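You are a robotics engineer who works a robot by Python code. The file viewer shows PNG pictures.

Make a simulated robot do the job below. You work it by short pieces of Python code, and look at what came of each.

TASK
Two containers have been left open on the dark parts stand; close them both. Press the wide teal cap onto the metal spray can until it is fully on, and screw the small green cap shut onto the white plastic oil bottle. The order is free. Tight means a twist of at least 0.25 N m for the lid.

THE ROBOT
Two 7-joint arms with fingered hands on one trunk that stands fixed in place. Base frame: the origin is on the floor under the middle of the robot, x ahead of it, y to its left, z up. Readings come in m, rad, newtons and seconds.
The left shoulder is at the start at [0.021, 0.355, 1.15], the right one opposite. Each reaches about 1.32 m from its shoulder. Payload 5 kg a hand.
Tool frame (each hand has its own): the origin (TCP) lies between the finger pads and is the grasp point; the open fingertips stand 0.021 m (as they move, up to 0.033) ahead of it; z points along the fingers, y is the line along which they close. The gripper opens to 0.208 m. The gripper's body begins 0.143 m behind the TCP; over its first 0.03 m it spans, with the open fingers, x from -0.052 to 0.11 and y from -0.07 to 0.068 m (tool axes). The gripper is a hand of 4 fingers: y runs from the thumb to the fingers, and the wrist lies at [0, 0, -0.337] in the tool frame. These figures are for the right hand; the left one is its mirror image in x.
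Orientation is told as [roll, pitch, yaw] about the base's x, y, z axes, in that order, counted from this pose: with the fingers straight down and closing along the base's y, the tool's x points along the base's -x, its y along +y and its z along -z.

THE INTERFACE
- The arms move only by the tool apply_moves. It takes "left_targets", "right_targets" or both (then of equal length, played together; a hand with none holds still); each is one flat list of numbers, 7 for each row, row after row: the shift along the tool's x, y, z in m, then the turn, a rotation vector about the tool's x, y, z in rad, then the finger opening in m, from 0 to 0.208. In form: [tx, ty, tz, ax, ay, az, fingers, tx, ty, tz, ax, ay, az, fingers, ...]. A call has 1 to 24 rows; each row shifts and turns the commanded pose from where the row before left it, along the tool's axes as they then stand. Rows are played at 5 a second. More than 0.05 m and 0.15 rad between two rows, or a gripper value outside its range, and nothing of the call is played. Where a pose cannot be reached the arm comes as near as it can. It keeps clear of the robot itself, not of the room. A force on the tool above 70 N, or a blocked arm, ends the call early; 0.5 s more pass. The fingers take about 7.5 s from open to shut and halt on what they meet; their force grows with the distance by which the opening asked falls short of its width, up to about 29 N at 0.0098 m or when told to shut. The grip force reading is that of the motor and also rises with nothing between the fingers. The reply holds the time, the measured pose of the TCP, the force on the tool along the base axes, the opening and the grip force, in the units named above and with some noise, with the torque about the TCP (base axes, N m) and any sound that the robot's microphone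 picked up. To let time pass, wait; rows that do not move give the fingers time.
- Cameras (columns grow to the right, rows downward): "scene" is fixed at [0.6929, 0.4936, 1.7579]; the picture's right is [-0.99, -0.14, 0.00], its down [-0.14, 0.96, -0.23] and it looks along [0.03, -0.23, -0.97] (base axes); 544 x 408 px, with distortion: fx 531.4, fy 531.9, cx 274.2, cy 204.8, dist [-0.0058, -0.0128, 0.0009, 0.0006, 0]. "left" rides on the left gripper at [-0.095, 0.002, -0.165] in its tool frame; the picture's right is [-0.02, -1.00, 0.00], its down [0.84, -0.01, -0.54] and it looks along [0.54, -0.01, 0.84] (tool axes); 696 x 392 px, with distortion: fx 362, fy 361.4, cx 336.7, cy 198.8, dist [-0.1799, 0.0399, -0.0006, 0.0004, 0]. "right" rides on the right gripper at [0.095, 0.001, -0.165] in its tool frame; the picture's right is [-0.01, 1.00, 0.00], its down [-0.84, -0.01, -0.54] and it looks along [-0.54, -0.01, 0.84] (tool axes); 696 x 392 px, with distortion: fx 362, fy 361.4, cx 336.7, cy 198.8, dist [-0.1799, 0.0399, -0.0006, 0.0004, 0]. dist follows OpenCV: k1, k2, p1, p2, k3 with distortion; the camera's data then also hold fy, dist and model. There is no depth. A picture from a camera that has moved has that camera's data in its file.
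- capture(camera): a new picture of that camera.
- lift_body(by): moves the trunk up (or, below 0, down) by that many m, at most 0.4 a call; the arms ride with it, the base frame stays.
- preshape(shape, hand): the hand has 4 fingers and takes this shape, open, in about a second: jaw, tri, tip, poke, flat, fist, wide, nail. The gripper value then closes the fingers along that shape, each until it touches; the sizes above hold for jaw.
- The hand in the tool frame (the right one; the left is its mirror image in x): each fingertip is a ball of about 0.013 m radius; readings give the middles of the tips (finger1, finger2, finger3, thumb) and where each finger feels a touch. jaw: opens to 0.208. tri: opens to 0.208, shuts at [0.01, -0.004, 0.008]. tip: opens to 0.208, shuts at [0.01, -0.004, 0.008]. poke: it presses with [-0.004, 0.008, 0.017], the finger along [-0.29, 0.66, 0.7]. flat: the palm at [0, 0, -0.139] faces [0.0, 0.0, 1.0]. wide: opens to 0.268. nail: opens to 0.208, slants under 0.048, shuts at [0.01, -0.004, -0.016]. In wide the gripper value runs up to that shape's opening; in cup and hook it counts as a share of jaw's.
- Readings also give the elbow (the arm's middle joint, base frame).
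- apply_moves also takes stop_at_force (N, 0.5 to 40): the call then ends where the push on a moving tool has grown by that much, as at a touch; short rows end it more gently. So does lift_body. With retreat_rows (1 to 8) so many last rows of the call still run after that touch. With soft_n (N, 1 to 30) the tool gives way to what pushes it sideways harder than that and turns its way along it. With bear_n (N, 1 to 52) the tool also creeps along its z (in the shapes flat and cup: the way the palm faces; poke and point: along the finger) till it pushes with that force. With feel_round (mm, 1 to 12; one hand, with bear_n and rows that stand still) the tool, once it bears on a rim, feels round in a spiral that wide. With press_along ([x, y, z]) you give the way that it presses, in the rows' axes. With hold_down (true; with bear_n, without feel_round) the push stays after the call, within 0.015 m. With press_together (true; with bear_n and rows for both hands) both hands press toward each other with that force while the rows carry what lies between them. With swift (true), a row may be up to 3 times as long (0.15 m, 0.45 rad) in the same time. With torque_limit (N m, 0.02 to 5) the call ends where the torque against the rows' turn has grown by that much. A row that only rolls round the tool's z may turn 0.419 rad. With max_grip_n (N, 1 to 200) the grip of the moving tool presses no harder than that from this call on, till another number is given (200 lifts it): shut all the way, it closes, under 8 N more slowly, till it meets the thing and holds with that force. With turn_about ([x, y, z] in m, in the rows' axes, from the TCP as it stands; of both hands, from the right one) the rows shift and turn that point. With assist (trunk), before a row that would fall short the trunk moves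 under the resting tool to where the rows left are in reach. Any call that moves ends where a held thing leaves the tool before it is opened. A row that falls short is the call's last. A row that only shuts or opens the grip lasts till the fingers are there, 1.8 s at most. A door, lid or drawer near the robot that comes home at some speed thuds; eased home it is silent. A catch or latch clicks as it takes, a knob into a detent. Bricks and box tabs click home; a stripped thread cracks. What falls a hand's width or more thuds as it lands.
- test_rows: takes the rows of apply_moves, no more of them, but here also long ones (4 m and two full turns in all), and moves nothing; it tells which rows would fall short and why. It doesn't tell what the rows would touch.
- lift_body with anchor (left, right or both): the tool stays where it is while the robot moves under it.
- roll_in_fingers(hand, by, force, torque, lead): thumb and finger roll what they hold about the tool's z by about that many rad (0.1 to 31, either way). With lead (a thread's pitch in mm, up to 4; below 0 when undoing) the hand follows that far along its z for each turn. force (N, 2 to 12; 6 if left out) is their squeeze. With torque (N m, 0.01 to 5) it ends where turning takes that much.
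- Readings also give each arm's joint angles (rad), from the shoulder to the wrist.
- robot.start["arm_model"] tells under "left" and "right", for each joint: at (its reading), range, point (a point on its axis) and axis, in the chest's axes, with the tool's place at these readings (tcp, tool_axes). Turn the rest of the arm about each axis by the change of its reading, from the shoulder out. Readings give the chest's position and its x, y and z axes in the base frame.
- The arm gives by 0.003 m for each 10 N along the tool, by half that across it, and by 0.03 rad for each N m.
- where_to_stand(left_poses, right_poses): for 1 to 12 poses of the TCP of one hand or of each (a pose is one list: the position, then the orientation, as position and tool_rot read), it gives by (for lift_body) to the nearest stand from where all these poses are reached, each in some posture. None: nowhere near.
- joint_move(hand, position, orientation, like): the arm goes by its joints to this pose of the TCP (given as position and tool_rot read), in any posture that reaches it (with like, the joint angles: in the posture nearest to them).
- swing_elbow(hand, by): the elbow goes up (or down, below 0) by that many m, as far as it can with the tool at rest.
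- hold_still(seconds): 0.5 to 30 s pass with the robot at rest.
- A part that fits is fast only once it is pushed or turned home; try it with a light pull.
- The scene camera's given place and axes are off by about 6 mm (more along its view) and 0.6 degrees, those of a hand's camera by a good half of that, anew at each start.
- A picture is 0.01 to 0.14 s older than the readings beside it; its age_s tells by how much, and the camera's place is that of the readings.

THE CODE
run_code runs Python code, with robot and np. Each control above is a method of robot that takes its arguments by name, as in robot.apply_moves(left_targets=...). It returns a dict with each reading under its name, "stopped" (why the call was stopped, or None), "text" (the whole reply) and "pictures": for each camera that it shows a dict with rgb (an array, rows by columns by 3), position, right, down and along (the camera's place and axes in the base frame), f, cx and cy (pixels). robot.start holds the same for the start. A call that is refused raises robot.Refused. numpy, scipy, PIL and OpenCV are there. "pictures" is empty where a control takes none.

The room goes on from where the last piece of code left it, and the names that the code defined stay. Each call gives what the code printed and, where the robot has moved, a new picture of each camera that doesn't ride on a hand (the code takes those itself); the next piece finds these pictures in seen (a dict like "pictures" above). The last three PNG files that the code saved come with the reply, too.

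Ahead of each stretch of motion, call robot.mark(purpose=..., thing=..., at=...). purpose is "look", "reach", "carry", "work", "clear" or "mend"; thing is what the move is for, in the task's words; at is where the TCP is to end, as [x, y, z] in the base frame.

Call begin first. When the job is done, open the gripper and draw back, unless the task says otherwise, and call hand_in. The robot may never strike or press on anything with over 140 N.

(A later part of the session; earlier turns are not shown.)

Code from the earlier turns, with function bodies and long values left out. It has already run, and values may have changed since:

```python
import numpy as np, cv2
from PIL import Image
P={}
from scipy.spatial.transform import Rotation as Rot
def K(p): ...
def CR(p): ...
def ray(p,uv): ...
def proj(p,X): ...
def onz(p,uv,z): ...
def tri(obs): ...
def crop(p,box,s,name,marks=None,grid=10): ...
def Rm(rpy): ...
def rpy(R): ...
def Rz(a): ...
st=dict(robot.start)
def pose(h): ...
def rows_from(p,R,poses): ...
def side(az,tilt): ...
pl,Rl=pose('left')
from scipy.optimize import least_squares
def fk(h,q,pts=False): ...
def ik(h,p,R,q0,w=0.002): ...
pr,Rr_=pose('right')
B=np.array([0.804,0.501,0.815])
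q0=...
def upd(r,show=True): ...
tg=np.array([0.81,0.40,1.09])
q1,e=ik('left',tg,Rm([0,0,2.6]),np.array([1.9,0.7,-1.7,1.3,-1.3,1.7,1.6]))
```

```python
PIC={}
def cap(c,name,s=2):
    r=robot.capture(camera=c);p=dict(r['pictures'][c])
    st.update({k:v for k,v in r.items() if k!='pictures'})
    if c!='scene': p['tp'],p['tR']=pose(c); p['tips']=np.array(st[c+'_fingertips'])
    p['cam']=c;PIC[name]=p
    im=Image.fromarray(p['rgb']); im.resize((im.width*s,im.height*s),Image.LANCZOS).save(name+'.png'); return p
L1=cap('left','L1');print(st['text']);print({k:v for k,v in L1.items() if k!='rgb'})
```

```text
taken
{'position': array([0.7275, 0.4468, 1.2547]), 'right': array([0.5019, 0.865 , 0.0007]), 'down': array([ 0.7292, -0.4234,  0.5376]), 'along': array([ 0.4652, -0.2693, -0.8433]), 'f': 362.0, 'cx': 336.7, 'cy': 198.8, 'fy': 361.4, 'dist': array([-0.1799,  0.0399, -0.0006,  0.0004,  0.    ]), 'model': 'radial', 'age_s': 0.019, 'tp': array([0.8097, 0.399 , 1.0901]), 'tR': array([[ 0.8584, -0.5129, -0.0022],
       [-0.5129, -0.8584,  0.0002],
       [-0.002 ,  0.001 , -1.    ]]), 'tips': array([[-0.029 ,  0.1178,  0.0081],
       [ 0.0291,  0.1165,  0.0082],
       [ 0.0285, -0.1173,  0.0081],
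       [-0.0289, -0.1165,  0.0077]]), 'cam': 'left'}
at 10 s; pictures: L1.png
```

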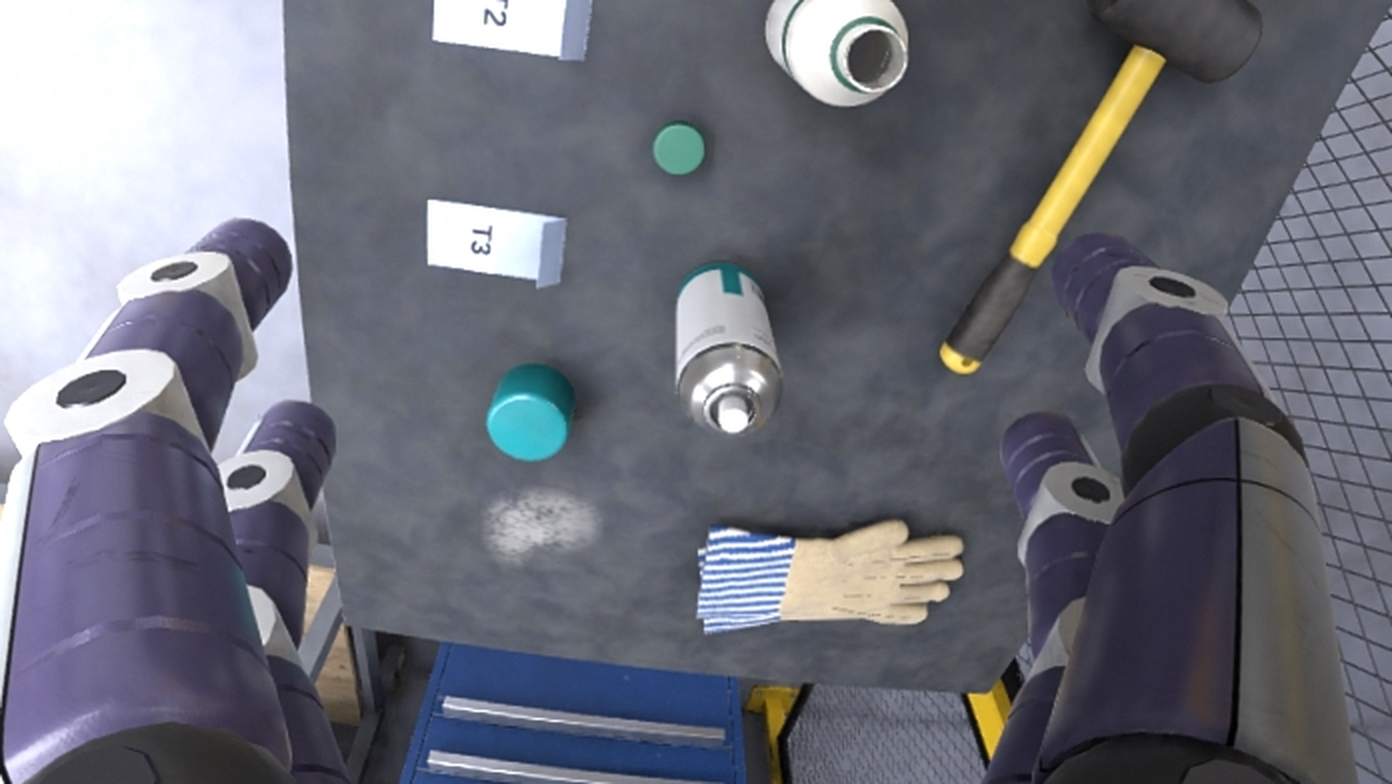

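```python
crop(L1,(310,0,470,100),7,'a.png')
crop(L1,(200,90,410,240),6,'b.png')
crop(L1,(200,0,310,50),8,'c.png')
```

```text
at 10 s; pictures: a.png, b.png, c.png
```

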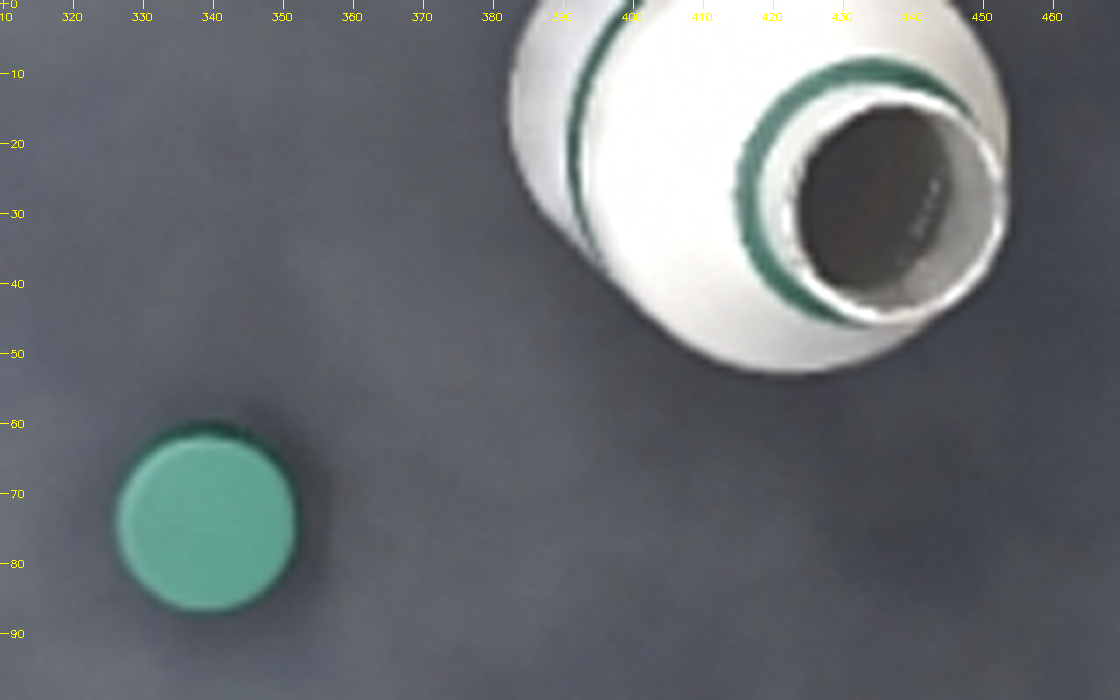

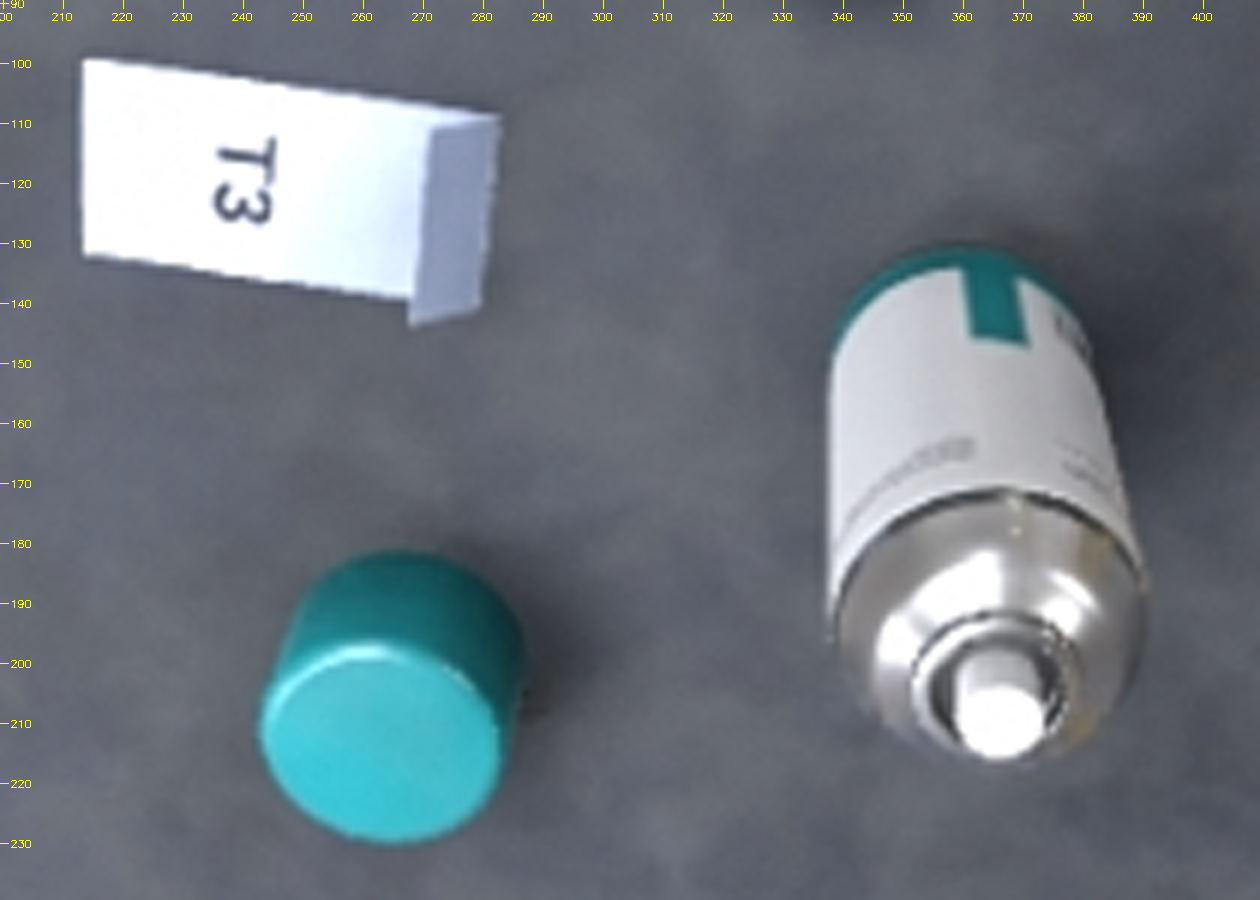

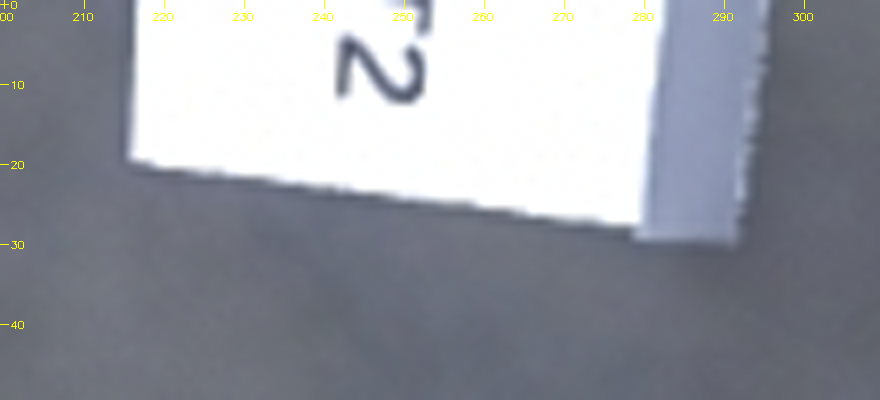

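```python
for n,c in (('S0','scene'),('L0','left'),('R0','right')):
    PIC[n]=dict(P[c]);PIC[n]['cam']=c
OBS={'T3a':{'S0':(239.3,164.8),'R0':(422.2,209.8),'L1':(213.3,131.8)},
'T3b':{'S0':(256.3,183),'R0':(455,196.5),'L1':(213.3,99.2)},
'T3c':{'S0':(201,197.7),'L1':(279.8,140.3)},
'T3d':{'S0':(218,216.2),'L1':(283,108.5)},
'T2a':{'S0':(293.8,223.3),'L1':(215.5,19.5)},
'T2c':{'S0':(255.3,258.3),'L1':(291.8,30)},
'T1a':{'S0':(352,286.3),'R0':(630.4,122),'L0':(448,29)},
'T1b':{'S0':(370.3,305.8),'R0':(661.5,108.5),'L0':(411,44.7)},
'teal':{'S0':(166.5,149),'R0':(381.8,294),'L1':(263.3,213.5)},
'nozzle':{'S0':(134.5,224),'R0':(490.5,380),'L1':(366.3,209.7)},
'green':{'S0':(211,264.3),'L1':(339.1,74.3)},
'mouth':{'S0':(203.5,325.7),'L1':(437.5,29.3)}}
FLAT=['T3a','T3b','T3c','T3d','T2a','T2c','T1a','T1b','T2b','T2d']
CAL={c:np.zeros(6) for c in('scene','left','right')}
def corr(p,cal=None):
    e=(cal or CAL)[p['cam']];R=CR(p);q=dict(p);q['position']=np.array(p['position'])+R@e[:3]
    R=R@Rot.from_rotvec(e[3:]).as_matrix();q['right'],q['down'],q['along']=R.T;return q
def BA():
    names=list(OBS);X0=[tri([(PIC[k],uv) for k,uv in OBS[n].items()])[0] for n in names]
    sig={'scene':[.004,.004,.008,.007,.007,.007],'left':[.002,.002,.003,.004,.004,.004],'right':[.002,.002,.003,.004,.004,.004]}
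    def f(x):
        cal={c:x[6*i:6*i+6] for i,c in enumerate(CAL)};X=x[19:].reshape(-1,3)
        pc={k:corr(p,cal) for k,p in PIC.items()};r=[cal[c]/sig[c] for c in cal]
        for n,Xn in zip(names,X):
            for k,uv in OBS[n].items(): r.append((proj(pc[k],Xn)[0]-uv)/0.5)
            if n in FLAT: r.append([(Xn[2]-x[18])/.0005])
        return np.concatenate(r)
    s=least_squares(f,np.r_[np.zeros(18),.76,np.ravel(X0)],loss='soft_l1',x_scale=.003)
    sd=np.sqrt(np.diag(np.linalg.inv(s.jac.T@s.jac)))
    for i,c in enumerate(CAL): CAL[c]=s.x[6*i:6*i+6];print(c,CAL[c],sd[6*i:6*i+6])
    print('table',s.x[18],sd[18],'rms',np.sqrt(np.mean(s.fun**2)))
    out={}
    for i,n in enumerate(names):
        out[n]=s.x[19+3*i:22+3*i];print(n,out[n],sd[19+3*i:22+3*i],{k:round(float(np.linalg.norm(proj(corr(PIC[k]),out[n])[0]-uv)),1) for k,uv in OBS[n].items()})
    return out
W=BA()
def circ(c,r,n=60): 
    a=np.linspace(0,2*np.pi,n,endpoint=False);return np.array(c)+r*np.c_[np.cos(a),np.sin(a),0*a]
c=corr(L1)
for n,a,b in [('green',(326.2,74.3),(352,74.3)),('mouth',(437.5,12.7),(437.5,46)),('teal',(243,211),(283.5,215))]:
    print(n,np.linalg.norm(onz(c,a,W[n][2])-onz(c,b,W[n][2])))
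```

```text
scene [-0.0005 -0.0013 -0.0113 -0.0042  0.0044 -0.0032] [0.0033 0.0035 0.0042 0.0035 0.0034 0.0039]
left [-0.0007 -0.0022 -0.0017  0.0031 -0.0007 -0.0004] [0.0015 0.0022 0.0026 0.0037 0.0031 0.003 ]
right [ 0.0012 -0.0015 -0.0013  0.0044  0.0041 -0.0037] [0.0024 0.0024 0.0026 0.0052 0.0051 0.0035]
table 0.7580411618224825 0.004498556556781531 rms 0.4343177410473007
T3a [0.8019 0.1902 0.7581] [0.0016 0.0023 0.0045] {'S0': 0.1, 'R0': 0.3, 'L1': 0.2}
T3b [0.7629 0.2222 0.7581] [0.0013 0.0021 0.0045] {'S0': 0.1, 'R0': 0.1, 'L1': 0.2}
T3c [0.8655 0.2679 0.758 ] [0.0018 0.002  0.0045] {'S0': 0.3, 'L1': 0.2}
T3d [0.8268 0.2996 0.758 ] [0.0015 0.0018 0.0045] {'S0': 0.3, 'L1': 0.2}
T2a [0.6784 0.2919 0.758 ] [0.0011 0.0017 0.0045] {'S0': 0.3, 'L1': 0.2}
T2c [0.743  0.3695 0.758 ] [0.0011 0.0013 0.0045] {'S0': 0.3, 'L1': 0.2}
T1a [0.5541 0.3952 0.758 ] [0.0009 0.0013 0.0045] {'S0': 0.4, 'R0': 0.2, 'L0': 0.2}
T1b [0.5157 0.4271 0.758 ] [0.0011 0.0012 0.0045] {'S0': 0.2, 'R0': 0.1, 'L0': 0.1}
teal [0.9403 0.192  0.8007] [0.0023 0.0024 0.0045] {'S0': 0.2, 'R0': 0.1, 'L1': 0.1}
nozzle [0.9393 0.3617 0.9168] [0.0022 0.0015 0.0042] {'S0': 0.6, 'R0': 0.5, 'L1': 0.0}
green [0.8226 0.3944 0.7709] [0.0034 0.0023 0.0182] {'S0': 0.0, 'L1': 0.0}
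mouth [0.7976 0.5053 0.9288] [0.0017 0.0012 0.0078] {'S0': 0.0, 'L1': 0.0}
green 0.03411756422233435
mouth 0.028225556113810044
teal 0.06280036979152293
at 10 s; pictures: none, as the robot has not moved
```

```python
def ease(n,k=3):
    v=np.minimum(np.minimum(np.arange(1,n+1),np.arange(n,0,-1)),k).astype(float);return np.cumsum(v)/v.sum()
def line(p,R,q,Q,g,n,k=3,rv=None):
    if rv is None: rv=Rot.from_matrix(R.T@Q).as_rotvec()
    return [(p+(q-p)*t,R@Rot.from_rotvec(rv*t).as_matrix(),g) for t in ease(n,k)]
B=np.array([0.7976,0.5053,0.82])
QB=side(np.radians(54),np.radians(20))
pre=B-0.30*QB[:,2]
pr,Rr_=pose('right');pl,Rl=pose('left')
rv=Rot.from_matrix(Rr_.T@QB).as_rotvec();a=np.linalg.norm(rv)
G=W['green'].copy();QG=Rm([0,0,2.6]);offG=np.array([-0.01,-0.004,0])
tl=G-QG@offG;tl[2]=0.87
LP=line(pl,Rl,tl,QG,0.07,24)
for v in (rv,rv/a*(a-2*np.pi)):
    RP=line(pr,Rr_,pre,QB,0.115,24,rv=v,k=3 if v is rv else 1)
    print(np.linalg.norm(v),robot.test_rows(left_targets=rows_from(pl,Rl,LP),right_targets=rows_from(pr,Rr_,RP))['text'])
    print(robot.test_rows(right_targets=rows_from(pr,Rr_,RP[1::2]+[(B,QB,.1)]))['text'])
    q=np.array(st['right_joint angles'])
    for i,(p,Q,g) in enumerate(RP):
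        q,e=ik('right',p,Q,q)
        if i%3==2: J=fk('right',q,True)[2];print(q,round(e,4),J[3],J[5])
```

```text
2.7158003441323126 every row is in reach
left fingertips at the last pose, as now bent (base frame): [[0.745, 0.301, 0.862], [0.794, 0.271, 0.862], [0.916, 0.471, 0.862], [0.866, 0.501, 0.862]]
right fingertips at the last pose, as now bent (base frame): [[0.737, 0.223, 0.947], [0.725, 0.207, 0.892], [0.538, 0.344, 0.892], [0.548, 0.36, 0.947]]
every row is in reach
right fingertips at the last pose, as now bent (base frame): [[0.903, 0.452, 0.845], [0.891, 0.436, 0.79], [0.703, 0.572, 0.79], [0.714, 0.588, 0.845]]
[ 1.6868  0.2269 -1.3381  1.4596 -1.3727  1.7473  2.6332] 0.0 [ 0.5226 -0.4344  1.2161] [ 0.6976 -0.0151  1.3436]
[ 1.606   0.2643 -1.2891  1.4748 -1.317   1.6031  2.9124] 0.0 [ 0.5227 -0.4537  1.1772] [ 0.7142 -0.0442  1.3127]
[ 1.9223  0.3351 -1.8159  1.5563 -0.8378  1.0369  3.002 ] 0.0 [ 0.4886 -0.4886  1.3106] [ 0.7074 -0.0725  1.2689]
[ 2.0941  0.3045 -2.1272  1.6821 -0.4186  0.6054  3.002 ] 0.0 [ 0.4618 -0.4777  1.3801] [ 0.6771 -0.091   1.2164]
[ 2.1117  0.2885 -2.2149  1.8237 -0.1021  0.2395  3.002 ] 0.0 [ 0.4602 -0.4715  1.3862] [ 0.6268 -0.092   1.1606]
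[ 1.9971  0.2986 -2.1368  1.95    0.1246 -0.1455  3.002 ] 0.0 [ 0.4827 -0.475   1.3364] [ 0.5624 -0.0703  1.1072]
[ 1.729   0.2939 -1.9152  2.0285  0.2245 -0.5803  3.002 ] 0.0 [ 0.5159 -0.4692  1.2153] [ 0.4918 -0.0236  1.0617]
[ 1.4836  0.2401 -1.7279  2.0394  0.1969 -0.8764  3.002 ] 0.0 [ 0.5232 -0.4406  1.0996] [0.4457 0.0209 1.0379]
3.5673849630472736 right hand would fall short: row 21, 22, 23, 24 (row 21: joint 5 at its end (1 is at the shoulder); short by 0.006 m and 0.087 rad; another posture of the arm reaches the last pose; with assist the robot looks for a place from which the rows are in reach)
left fingertips at the last pose, as now bent (base frame): [[0.745, 0.301, 0.862], [0.794, 0.271, 0.862], [0.916, 0.471, 0.862], [0.866, 0.501, 0.862]]
right fingertips at the last pose, as now bent (base frame): [[0.737, 0.223, 0.947], [0.725, 0.207, 0.893], [0.538, 0.344, 0.893], [0.548, 0.36, 0.948]]
right hand would fall short: row 11, 12, 13 (row 11: joint 5 at its end (1 is at the shoulder); short by 0.019 m and 0.244 rad; another posture of the arm reaches the last pose; with assist the robot looks for a place from which the rows are in reach)
right fingertips at the last pose, as now bent (base frame): [[0.902, 0.452, 0.845], [0.891, 0.436, 0.79], [0.703, 0.572, 0.79], [0.713, 0.588, 0.845]]
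[ 1.7942  0.0985 -1.4718  1.5422 -1.5751  1.84    2.2123] 0.0 [ 0.5197 -0.3683  1.266 ] [0.6034 0.0914 1.3324]
[ 1.8492  0.0047 -1.5769  1.6384 -1.7337  1.822   1.9908] 0.0 [ 0.5127 -0.3203  1.2892] [0.5206 0.1516 1.2884]
[ 1.9037 -0.0651 -1.691   1.7627 -1.9092  1.7651  1.7903] 0.0 [ 0.5023 -0.2851  1.3105] [0.4416 0.176  1.2303]
[ 1.9616 -0.1134 -1.817   1.8948 -2.1094  1.6709  1.6067] 0.0 [ 0.4904 -0.2615  1.3323] [0.3807 0.1666 1.1669]
[ 2.0243 -0.1424 -1.9575  2.0125 -2.3441  1.5371  1.4362] 0.0 [ 0.4778 -0.2486  1.3557] [0.3487 0.1321 1.1084]
[ 2.089  -0.1538 -2.1089  2.0907 -2.6188  1.3579  1.2769] 0.0 [ 0.4654 -0.2454  1.3799] [0.351  0.0859 1.0638]
[ 2.2461 -0.2336 -2.2894  2.0982 -2.8623  1.0952  1.2364] 0.0101 [ 0.42   -0.2098  1.4364] [0.3806 0.0541 1.0472]
[ 1.0817  0.2287 -1.3562  2.0392 -2.8623  0.9781 -0.6519] 0.0 [ 0.4706 -0.4352  0.9192] [0.4457 0.0209 1.0381]
at 10 s; pictures: scene
```

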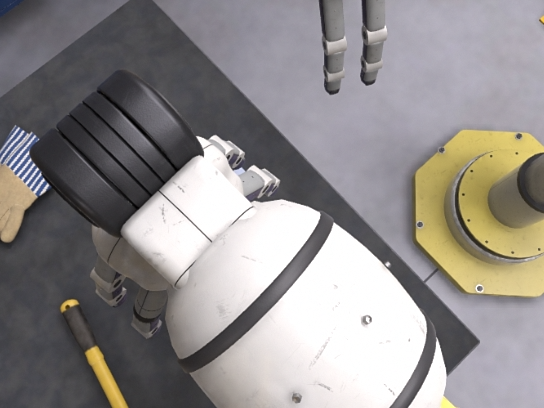

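```python
RP=line(pr,Rr_,pre,QB,0.115,24)
robot.mark(purpose='reach',thing='small green cap (left hand) and oil bottle (right hand)',at=[float(v) for v in tl])
upd(robot.apply_moves(left_targets=rows_from(pl,Rl,LP),right_targets=rows_from(pr,Rr_,RP)))
L2=cap('left','L2');R2=cap('right','R2')
```

```text
time_s: 15.2
left_position: [0.8292, 0.384, 0.8704]
left_tool_rot: [0.001, 0.0, 2.601]
left_contact_force: [0.5, -0.3, -1.1]
left_ft_torque: [0.03, 0.02, 0.0]
left_opening: 0.0692
left_grip_force: 0.1
left_shape: tri
left_fingertips: [[-0.0295, 0.0471, 0.0082], [0.0293, 0.0477, 0.0086], [0.0285, -0.047, 0.0082], [-0.0289, -0.0482, 0.0078]]
left_joint angles: [1.749, 0.674, -1.744, 1.349, -1.422, 1.539, 1.691]
left_elbow: [0.4346, 0.6435, 1.2164]
right_position: [0.6332, 0.2755, 0.9232]
right_tool_rot: [-0.006, 1.217, -2.214]
right_contact_force: [-0.2, 0.1, -0.4]
right_ft_torque: [0.04, -0.03, 0.03]
right_opening: 0.1143
right_grip_force: 0.0
right_shape: jaw
right_fingertips: [[0.0288, 0.0699, 0.0078], [-0.0289, 0.0699, 0.0076], [-0.0289, -0.0704, 0.0083], [0.0296, -0.0695, 0.0081]]
right_joint angles: [1.36, 0.251, -1.609, 2.035, 0.237, -0.908, 2.836]
right_elbow: [0.514, -0.4455, 1.0421]
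left joints allow a turn about the tool's z of: [4.538, -1.222]
right joints allow a turn about the tool's z of: [1.571, -2.793]
trunk travel left (down, up): [-0.528, 0.093]
chest position: [0.002, 0.0005, 1.1504]
chest axes: [[1.0, -0.0001, -0.0028], [0.0001, 1.0, -0.0001], [0.0028, 0.0001, 1.0]]
at 15 s; pictures: scene, L2.png, R2.png
```

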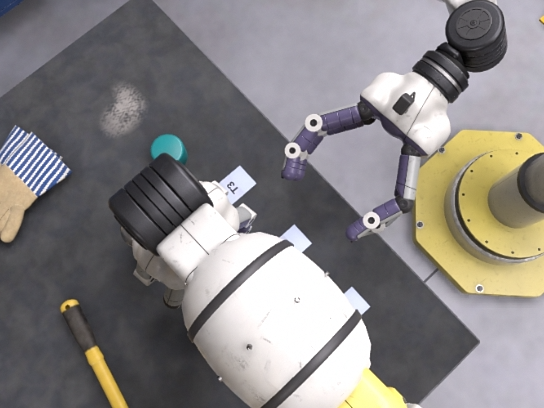

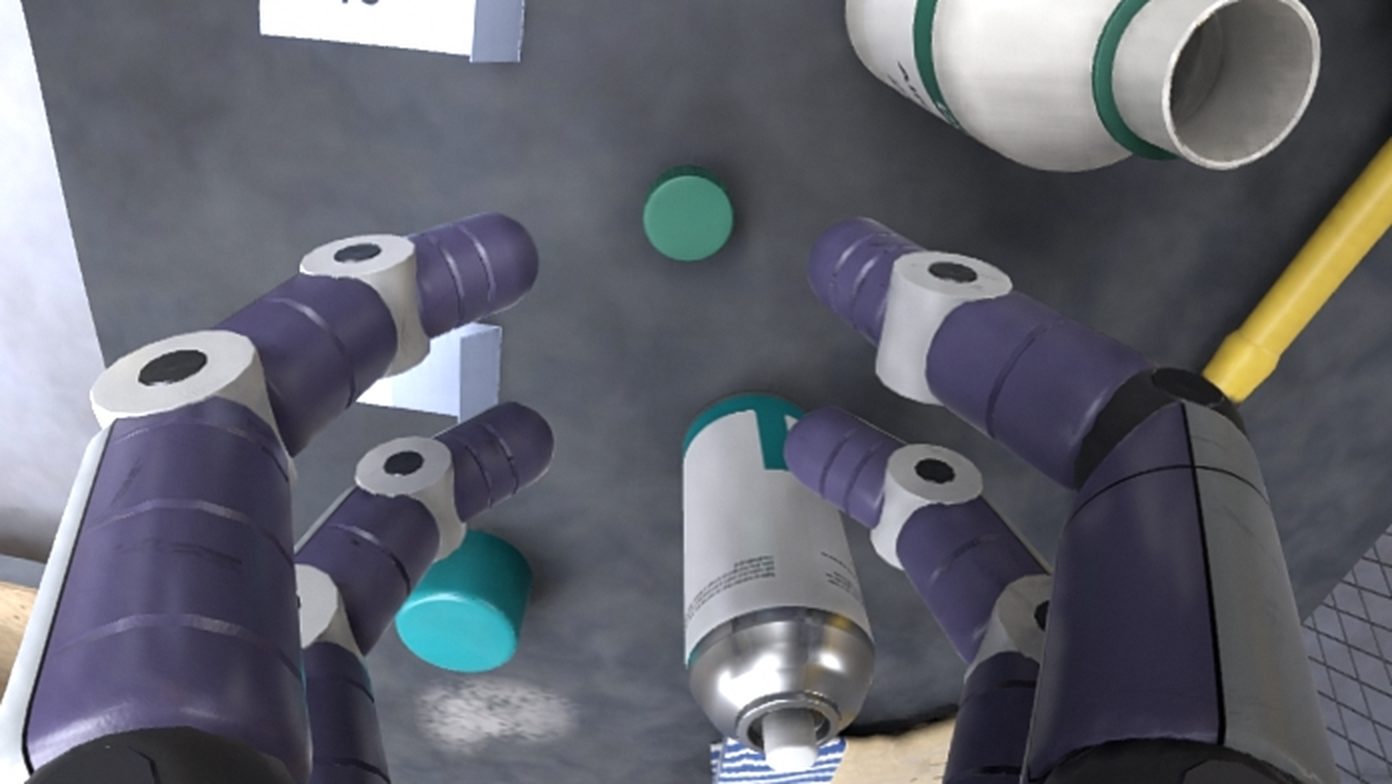

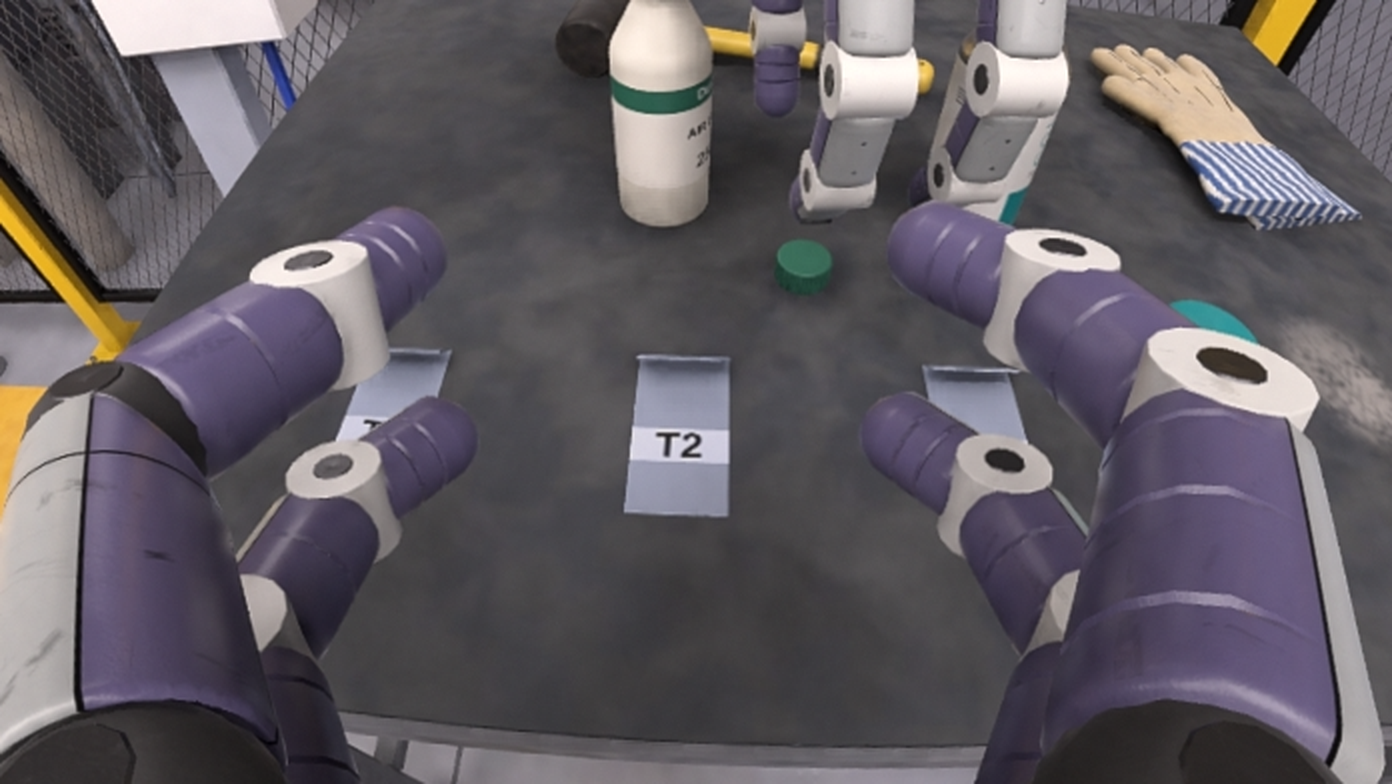

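```python
crop(L2,(305,70,385,140),11,'a.png')
crop(R2,(290,90,430,270),6,'b.png')
crop(L2,(530,0,680,100),7,'c.png')
```

```text
at 15 s; pictures: a.png, b.png, c.png
```

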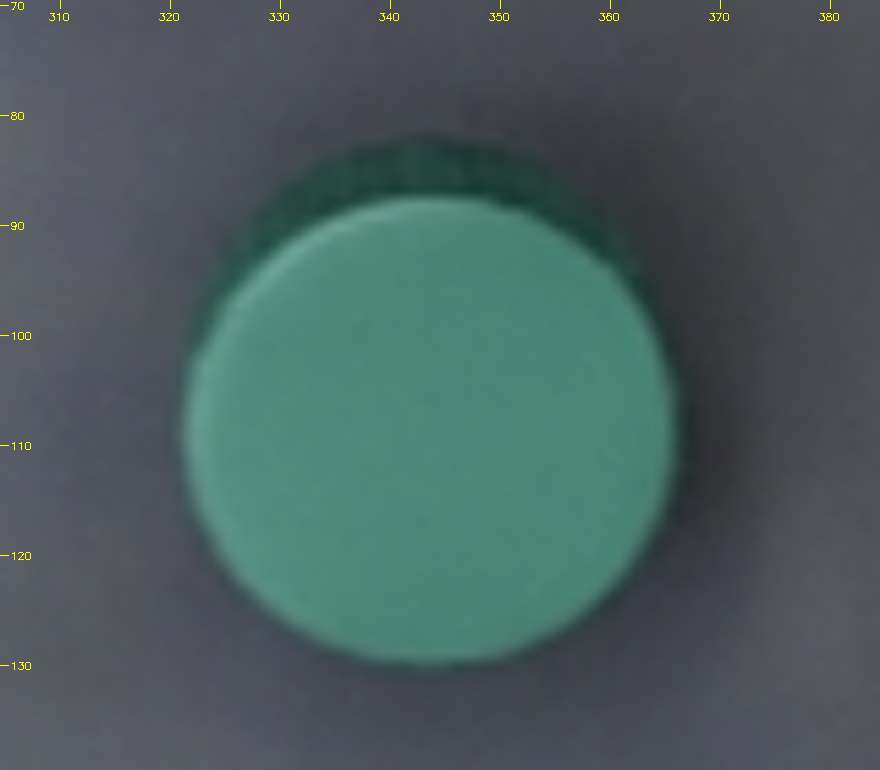

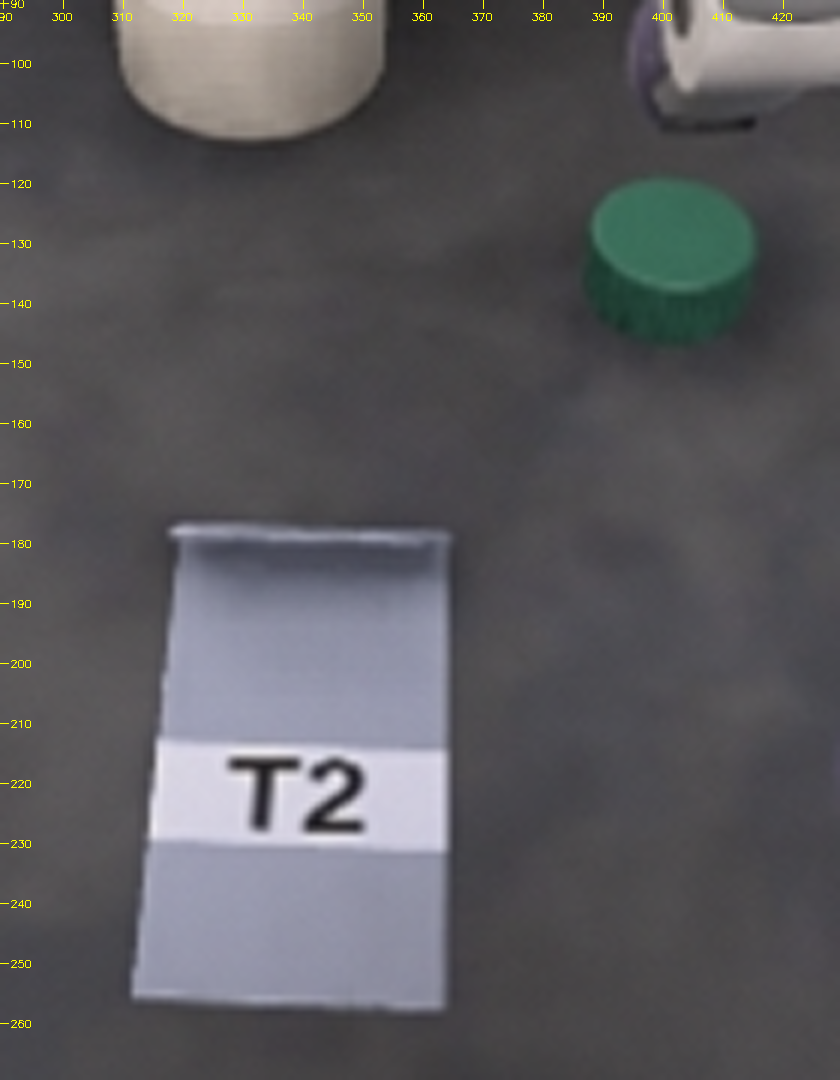

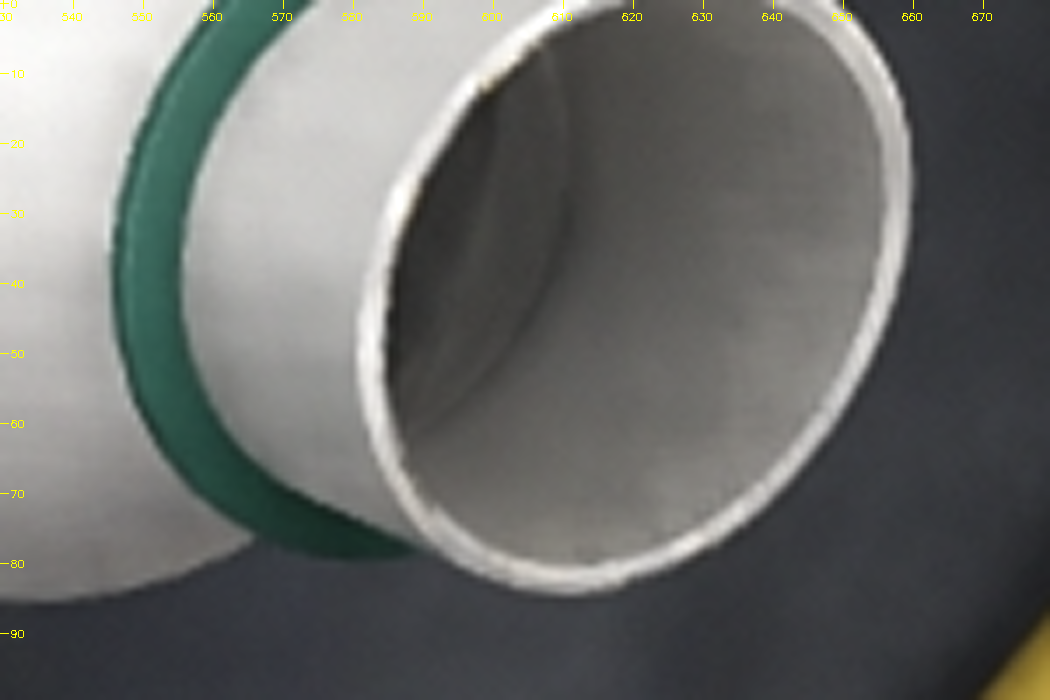

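```python
crop(L2,(120,0,280,45),7,'a.png')
crop(L2,(170,150,290,345),6,'b.png')
crop(L2,(330,190,450,392),6,'c.png')
```

```text
at 15 s; pictures: a.png, b.png, c.png
```

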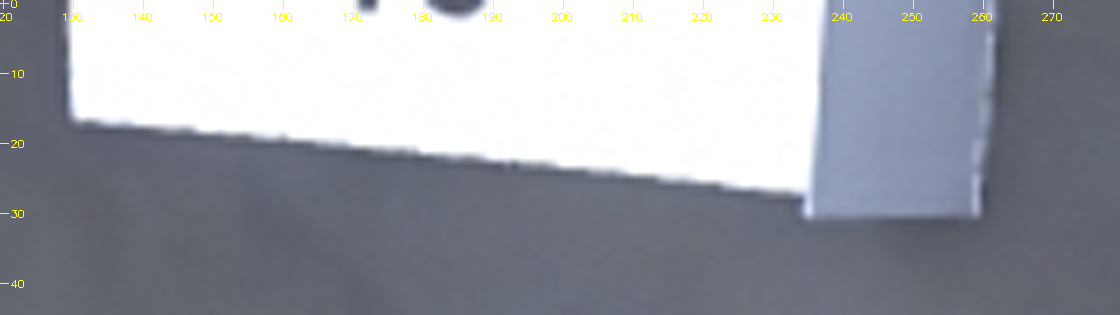

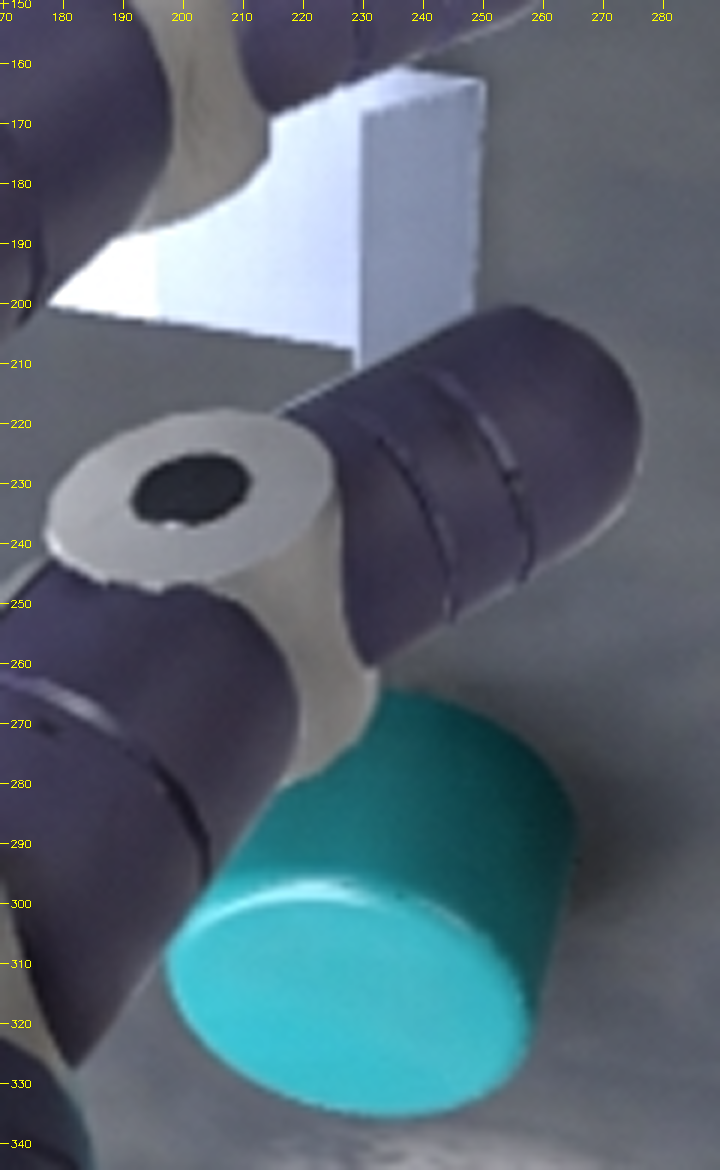

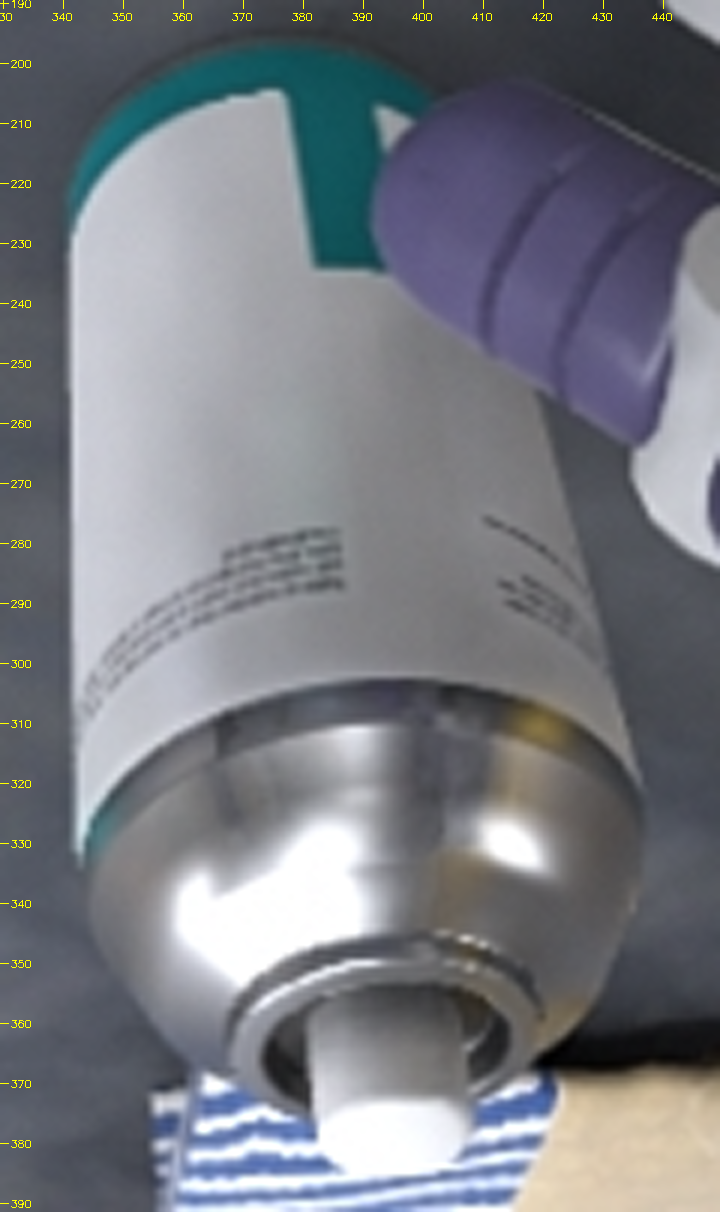

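```python
def fitc(p,uvs,z):
    X=np.array([onz(p,uv,z)[:2] for uv in uvs]);A=np.c_[2*X,np.ones(len(X))]
    s=np.linalg.lstsq(A,(X**2).sum(1),rcond=None)[0];r=np.sqrt(s[2]+s[:2]@s[:2])
    return np.r_[s[:2],z],r,np.std(np.linalg.norm(X-s[:2],axis=1))
def cz(pts,x0,y0,s): return [(x0+a/s-.5,y0+b/s-.5) for a,b in pts]
m2=cz([(912,180),(897,300),(855,405),(780,500),(680,567),(570,595),(470,575),(390,505),(357,360),(385,210),(470,80),(880,55)],530,0,7)
c,r_,e=fitc(corr(L2),m2,W['mouth'][2]);print(c,r_,e)
OBS['mouth']['L2']=tuple(proj(corr(L2),c)[0])
t2=cz([(167,960),(185,1020),(260,1090),(390,1118),(480,1098),(525,1040),(480,925),(320,880),(220,905)],170,150,6)
c,r_,e=fitc(corr(L2),t2,W['teal'][2]);print(c,r_,e)
OBS['teal']['L2']=tuple(proj(corr(L2),c)[0])
g2=cz([(182,430),(430,196),(677,430),(430,667),(255,598),(600,600),(610,268),(255,268)],305,70,11)
c,r_,e=fitc(corr(L2),g2,0.773);print(c,r_,e)
OBS['green']['L2']=tuple(proj(corr(L2),c)[0]);OBS['green']['R2']=(401.7,128.3)
OBS['T2a']['L2']=(129.8,16.8);OBS['T2c']['L2']=(259.7,30.5);OBS['T3d']['L2']=(250.5,162.7)
OBS['T2a']['R2']=(363.7,257.8);OBS['T2b']={'S0':(311.8,243),'R2':(311.4,255.7)}
OBS['nozzle']['L2']=(395.2,379.4)
OBS['lab']={'L2':(381.8,233.8),'L1':(361.3,145.7)}
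W=BA()
c=corr(R2)
print('bottle base',fitc(c,[(310,102),(315,108),(323,111.8),(331,112.8),(340,111.4),(348,107.3),(353.5,100)],0.758))
crop(R2,(280,0,430,160),6,'a.png',marks=np.vstack([proj(c,circ([*W['mouth'][:2],z],.030,40)) for z in (0.758,0.83,0.86)]+[proj(c,circ([*W['green'][:2],z],.017,20)) for z in (0.758,W['green'][2])]+[proj(c,L2['tp']+L2['tips']@L2['tR'].T)]))
c=corr(L2)
def ball(p,X,r=.013):
    d=X-p['position'];d/=np.linalg.norm(d);u=np.cross(d,[0.1,0.2,1]);u/=np.linalg.norm(u);v=np.cross(d,u)
    a=np.linspace(0,6.28,40);return proj(p,X+r*(np.outer(np.cos(a),u)+np.outer(np.sin(a),v)))
crop(L2,(190,80,480,270),4,'b.png',marks=np.vstack([ball(c,L2['tp']+L2['tR']@t) for t in L2['tips']]))
```

```text
[0.7979 0.5048 0.9288] 0.013979622784419141 0.00014820511249391782
[0.9424 0.1899 0.8007] 0.03173152730345229 0.0011352916289262213
[0.8229 0.394  0.773 ] 0.016839667077320694 5.319274391117942e-05
scene [-0.     -0.0011 -0.012  -0.004   0.0034 -0.0049] [0.003  0.0032 0.003  0.0031 0.003  0.0035]
left [-0.0003 -0.0028 -0.0028  0.0004 -0.0001 -0.0013] [0.0009 0.001  0.0016 0.0012 0.0018 0.0027]
right [ 0.001  -0.0005 -0.0025  0.0011  0.0067 -0.0052] [0.0017 0.0014 0.0026 0.003  0.0043 0.0032]
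table 0.7612135129985215 0.0015480176933760036 rms 0.4546069678800922
T3a [0.8023 0.1914 0.7613] [0.0011 0.0009 0.0016] {'S0': 0.1, 'R0': 0.2, 'L1': 0.2}
T3b [0.7634 0.2233 0.7613] [0.001  0.0008 0.0016] {'S0': 0.0, 'R0': 0.1, 'L1': 0.1}
T3c [0.8655 0.269  0.7612] [0.001  0.0011 0.0016] {'S0': 0.3, 'L1': 0.2}
T3d [0.8272 0.3004 0.7612] [0.0008 0.0009 0.0016] {'S0': 0.3, 'L1': 0.4, 'L2': 0.2}
T2a [0.6794 0.293  0.7612] [0.0008 0.0006 0.0015] {'S0': 0.2, 'L1': 0.4, 'L2': 0.2, 'R2': 0.1}
T2c [0.7434 0.3702 0.7612] [0.0007 0.0007 0.0016] {'S0': 0.3, 'L1': 0.3, 'L2': 0.0}
T1a [0.5544 0.3955 0.7611] [0.0008 0.0007 0.0016] {'S0': 0.4, 'R0': 0.2, 'L0': 0.2}
T1b [0.516  0.4273 0.7612] [0.0008 0.0008 0.0016] {'S0': 0.4, 'R0': 0.2, 'L0': 0.1}
teal [0.9401 0.1935 0.8047] [0.0012 0.0012 0.0018] {'S0': 0.2, 'R0': 0.1, 'L1': 0.5, 'L2': 0.2}
nozzle [0.9381 0.3628 0.9208] [0.001  0.0011 0.0018] {'S0': 0.4, 'R0': 0.8, 'L1': 0.4, 'L2': 0.1}
green [0.8218 0.3952 0.7773] [0.0007 0.0007 0.0018] {'S0': 0.2, 'L1': 0.1, 'L2': 0.2, 'R2': 0.1}
mouth [0.7976 0.5058 0.929 ] [0.0007 0.0008 0.002 ] {'S0': 0.1, 'L1': 0.1, 'L2': 0.0}
T2b [0.6404 0.3253 0.7612] [0.0009 0.0008 0.0016] {'S0': 0.3, 'R2': 0.1}
lab [0.909  0.3785 0.8194] [0.0018 0.0011 0.0032] {'L2': 0.0, 'L1': 0.1}
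bottle base (array([0.8025, 0.5144, 0.758 ]), np.float64(0.030619985516256543), np.float64(0.0003754007550253189))
at 15 s; pictures: a.png, b.png
```

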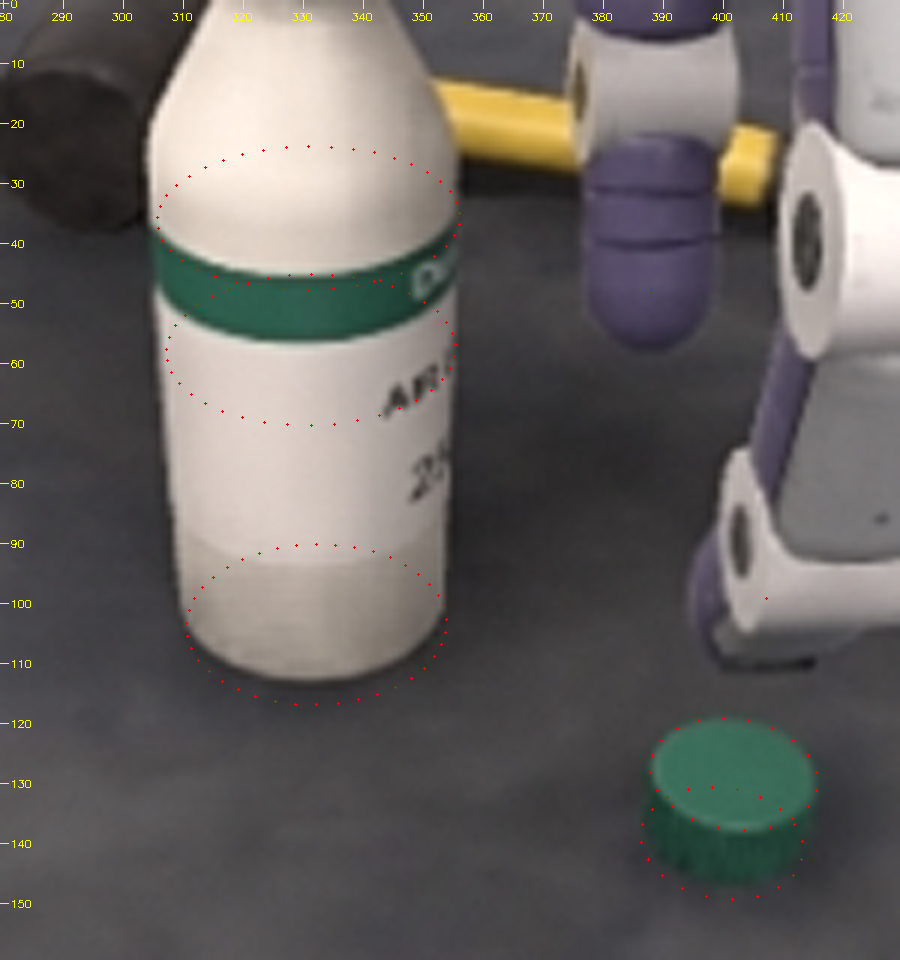

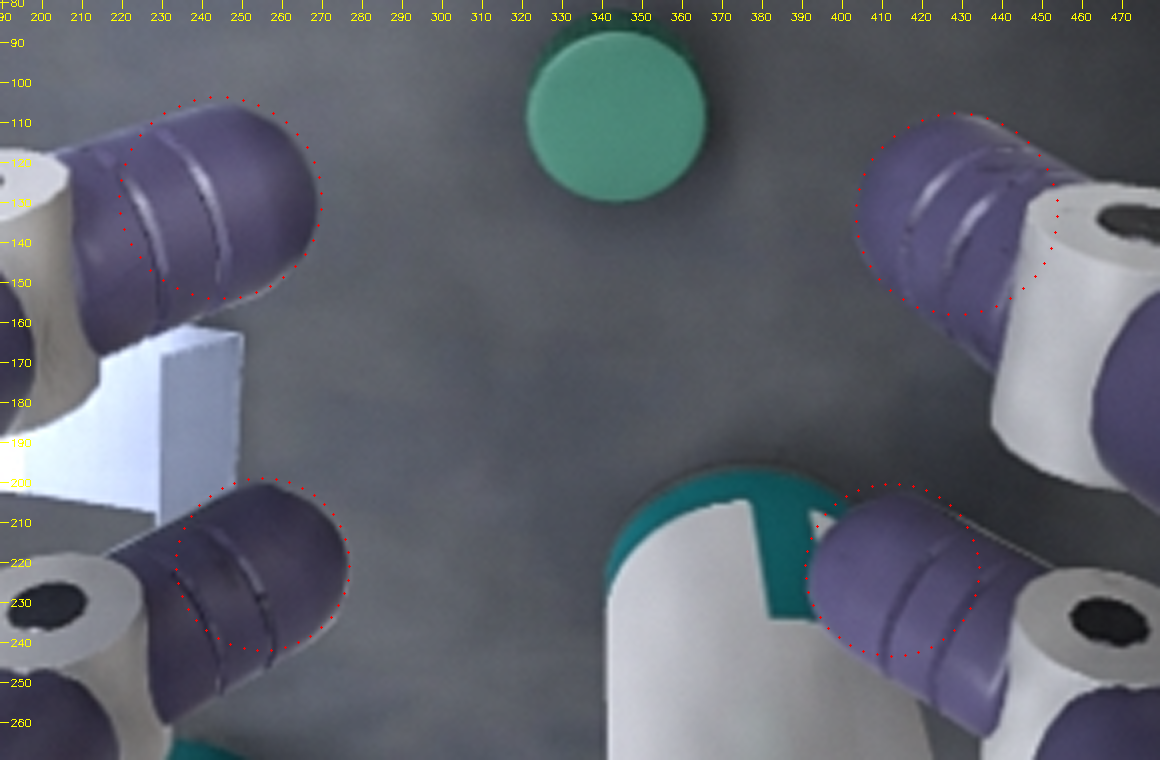

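```python
def brief(r,hs=('left',)):
    upd(r,False);print('t',r['time_s'],'stopped:',r['stopped'])
    for ln in r['text'].split('\n'):
        if ln.startswith(('time_s','trunk','chest')) or 'elbow' in ln[:12] or 'shape' in ln[:12]: continue
        if ln.startswith('left') and 'left' not in hs: continue
        if ln.startswith('right') and 'right' not in hs: continue
        print('  ',ln)
    return r
def F(v): return [float(x) for x in v]
G=W['green'].copy();QG=Rm([0,0,2.7]);offG=np.array([-0.029,0,0])
tl=G-QG@offG;tl[2]=0.789
pl,Rl=pose('left')
ts=ease(9,3);LP=[]
rv=Rot.from_matrix(Rl.T@QG).as_rotvec()
for t in ts:
    u=min(1,t/0.7);p=pl+(tl-pl)*np.array([u,u,t]);LP.append((p,Rl@Rot.from_rotvec(rv*u).as_matrix(),0.046))
robot.mark(purpose='reach',thing='small green cap',at=F([tl[0],tl[1],0.782]))
brief(robot.apply_moves(left_targets=rows_from(pl,Rl,LP)))
L3=cap('left','L3');R3=cap('right','R3')
```

```text
t 17.5 stopped: None
   left_position: [0.8492, 0.3848, 0.7887]
   left_tool_rot: [-0.003, 0.004, 2.696]
   left_contact_force: [-0.9, -0.3, 0.6]
   left_ft_torque: [-0.02, 0.0, -0.01]
   left_opening: 0.0447
   left_grip_force: 0.0
   left_fingertips: [[-0.0288, 0.0347, 0.0089], [0.0294, 0.0363, 0.0092], [0.0289, -0.0343, 0.0073], [-0.0287, -0.0355, 0.0075]]
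   left_joint angles: [1.656, 0.646, -1.763, 1.295, -1.473, 1.449, 1.763]
   left joints allow a turn about the tool's z of: [4.712, -1.222]
at 17 s; pictures: scene, L3.png, R3.png
```

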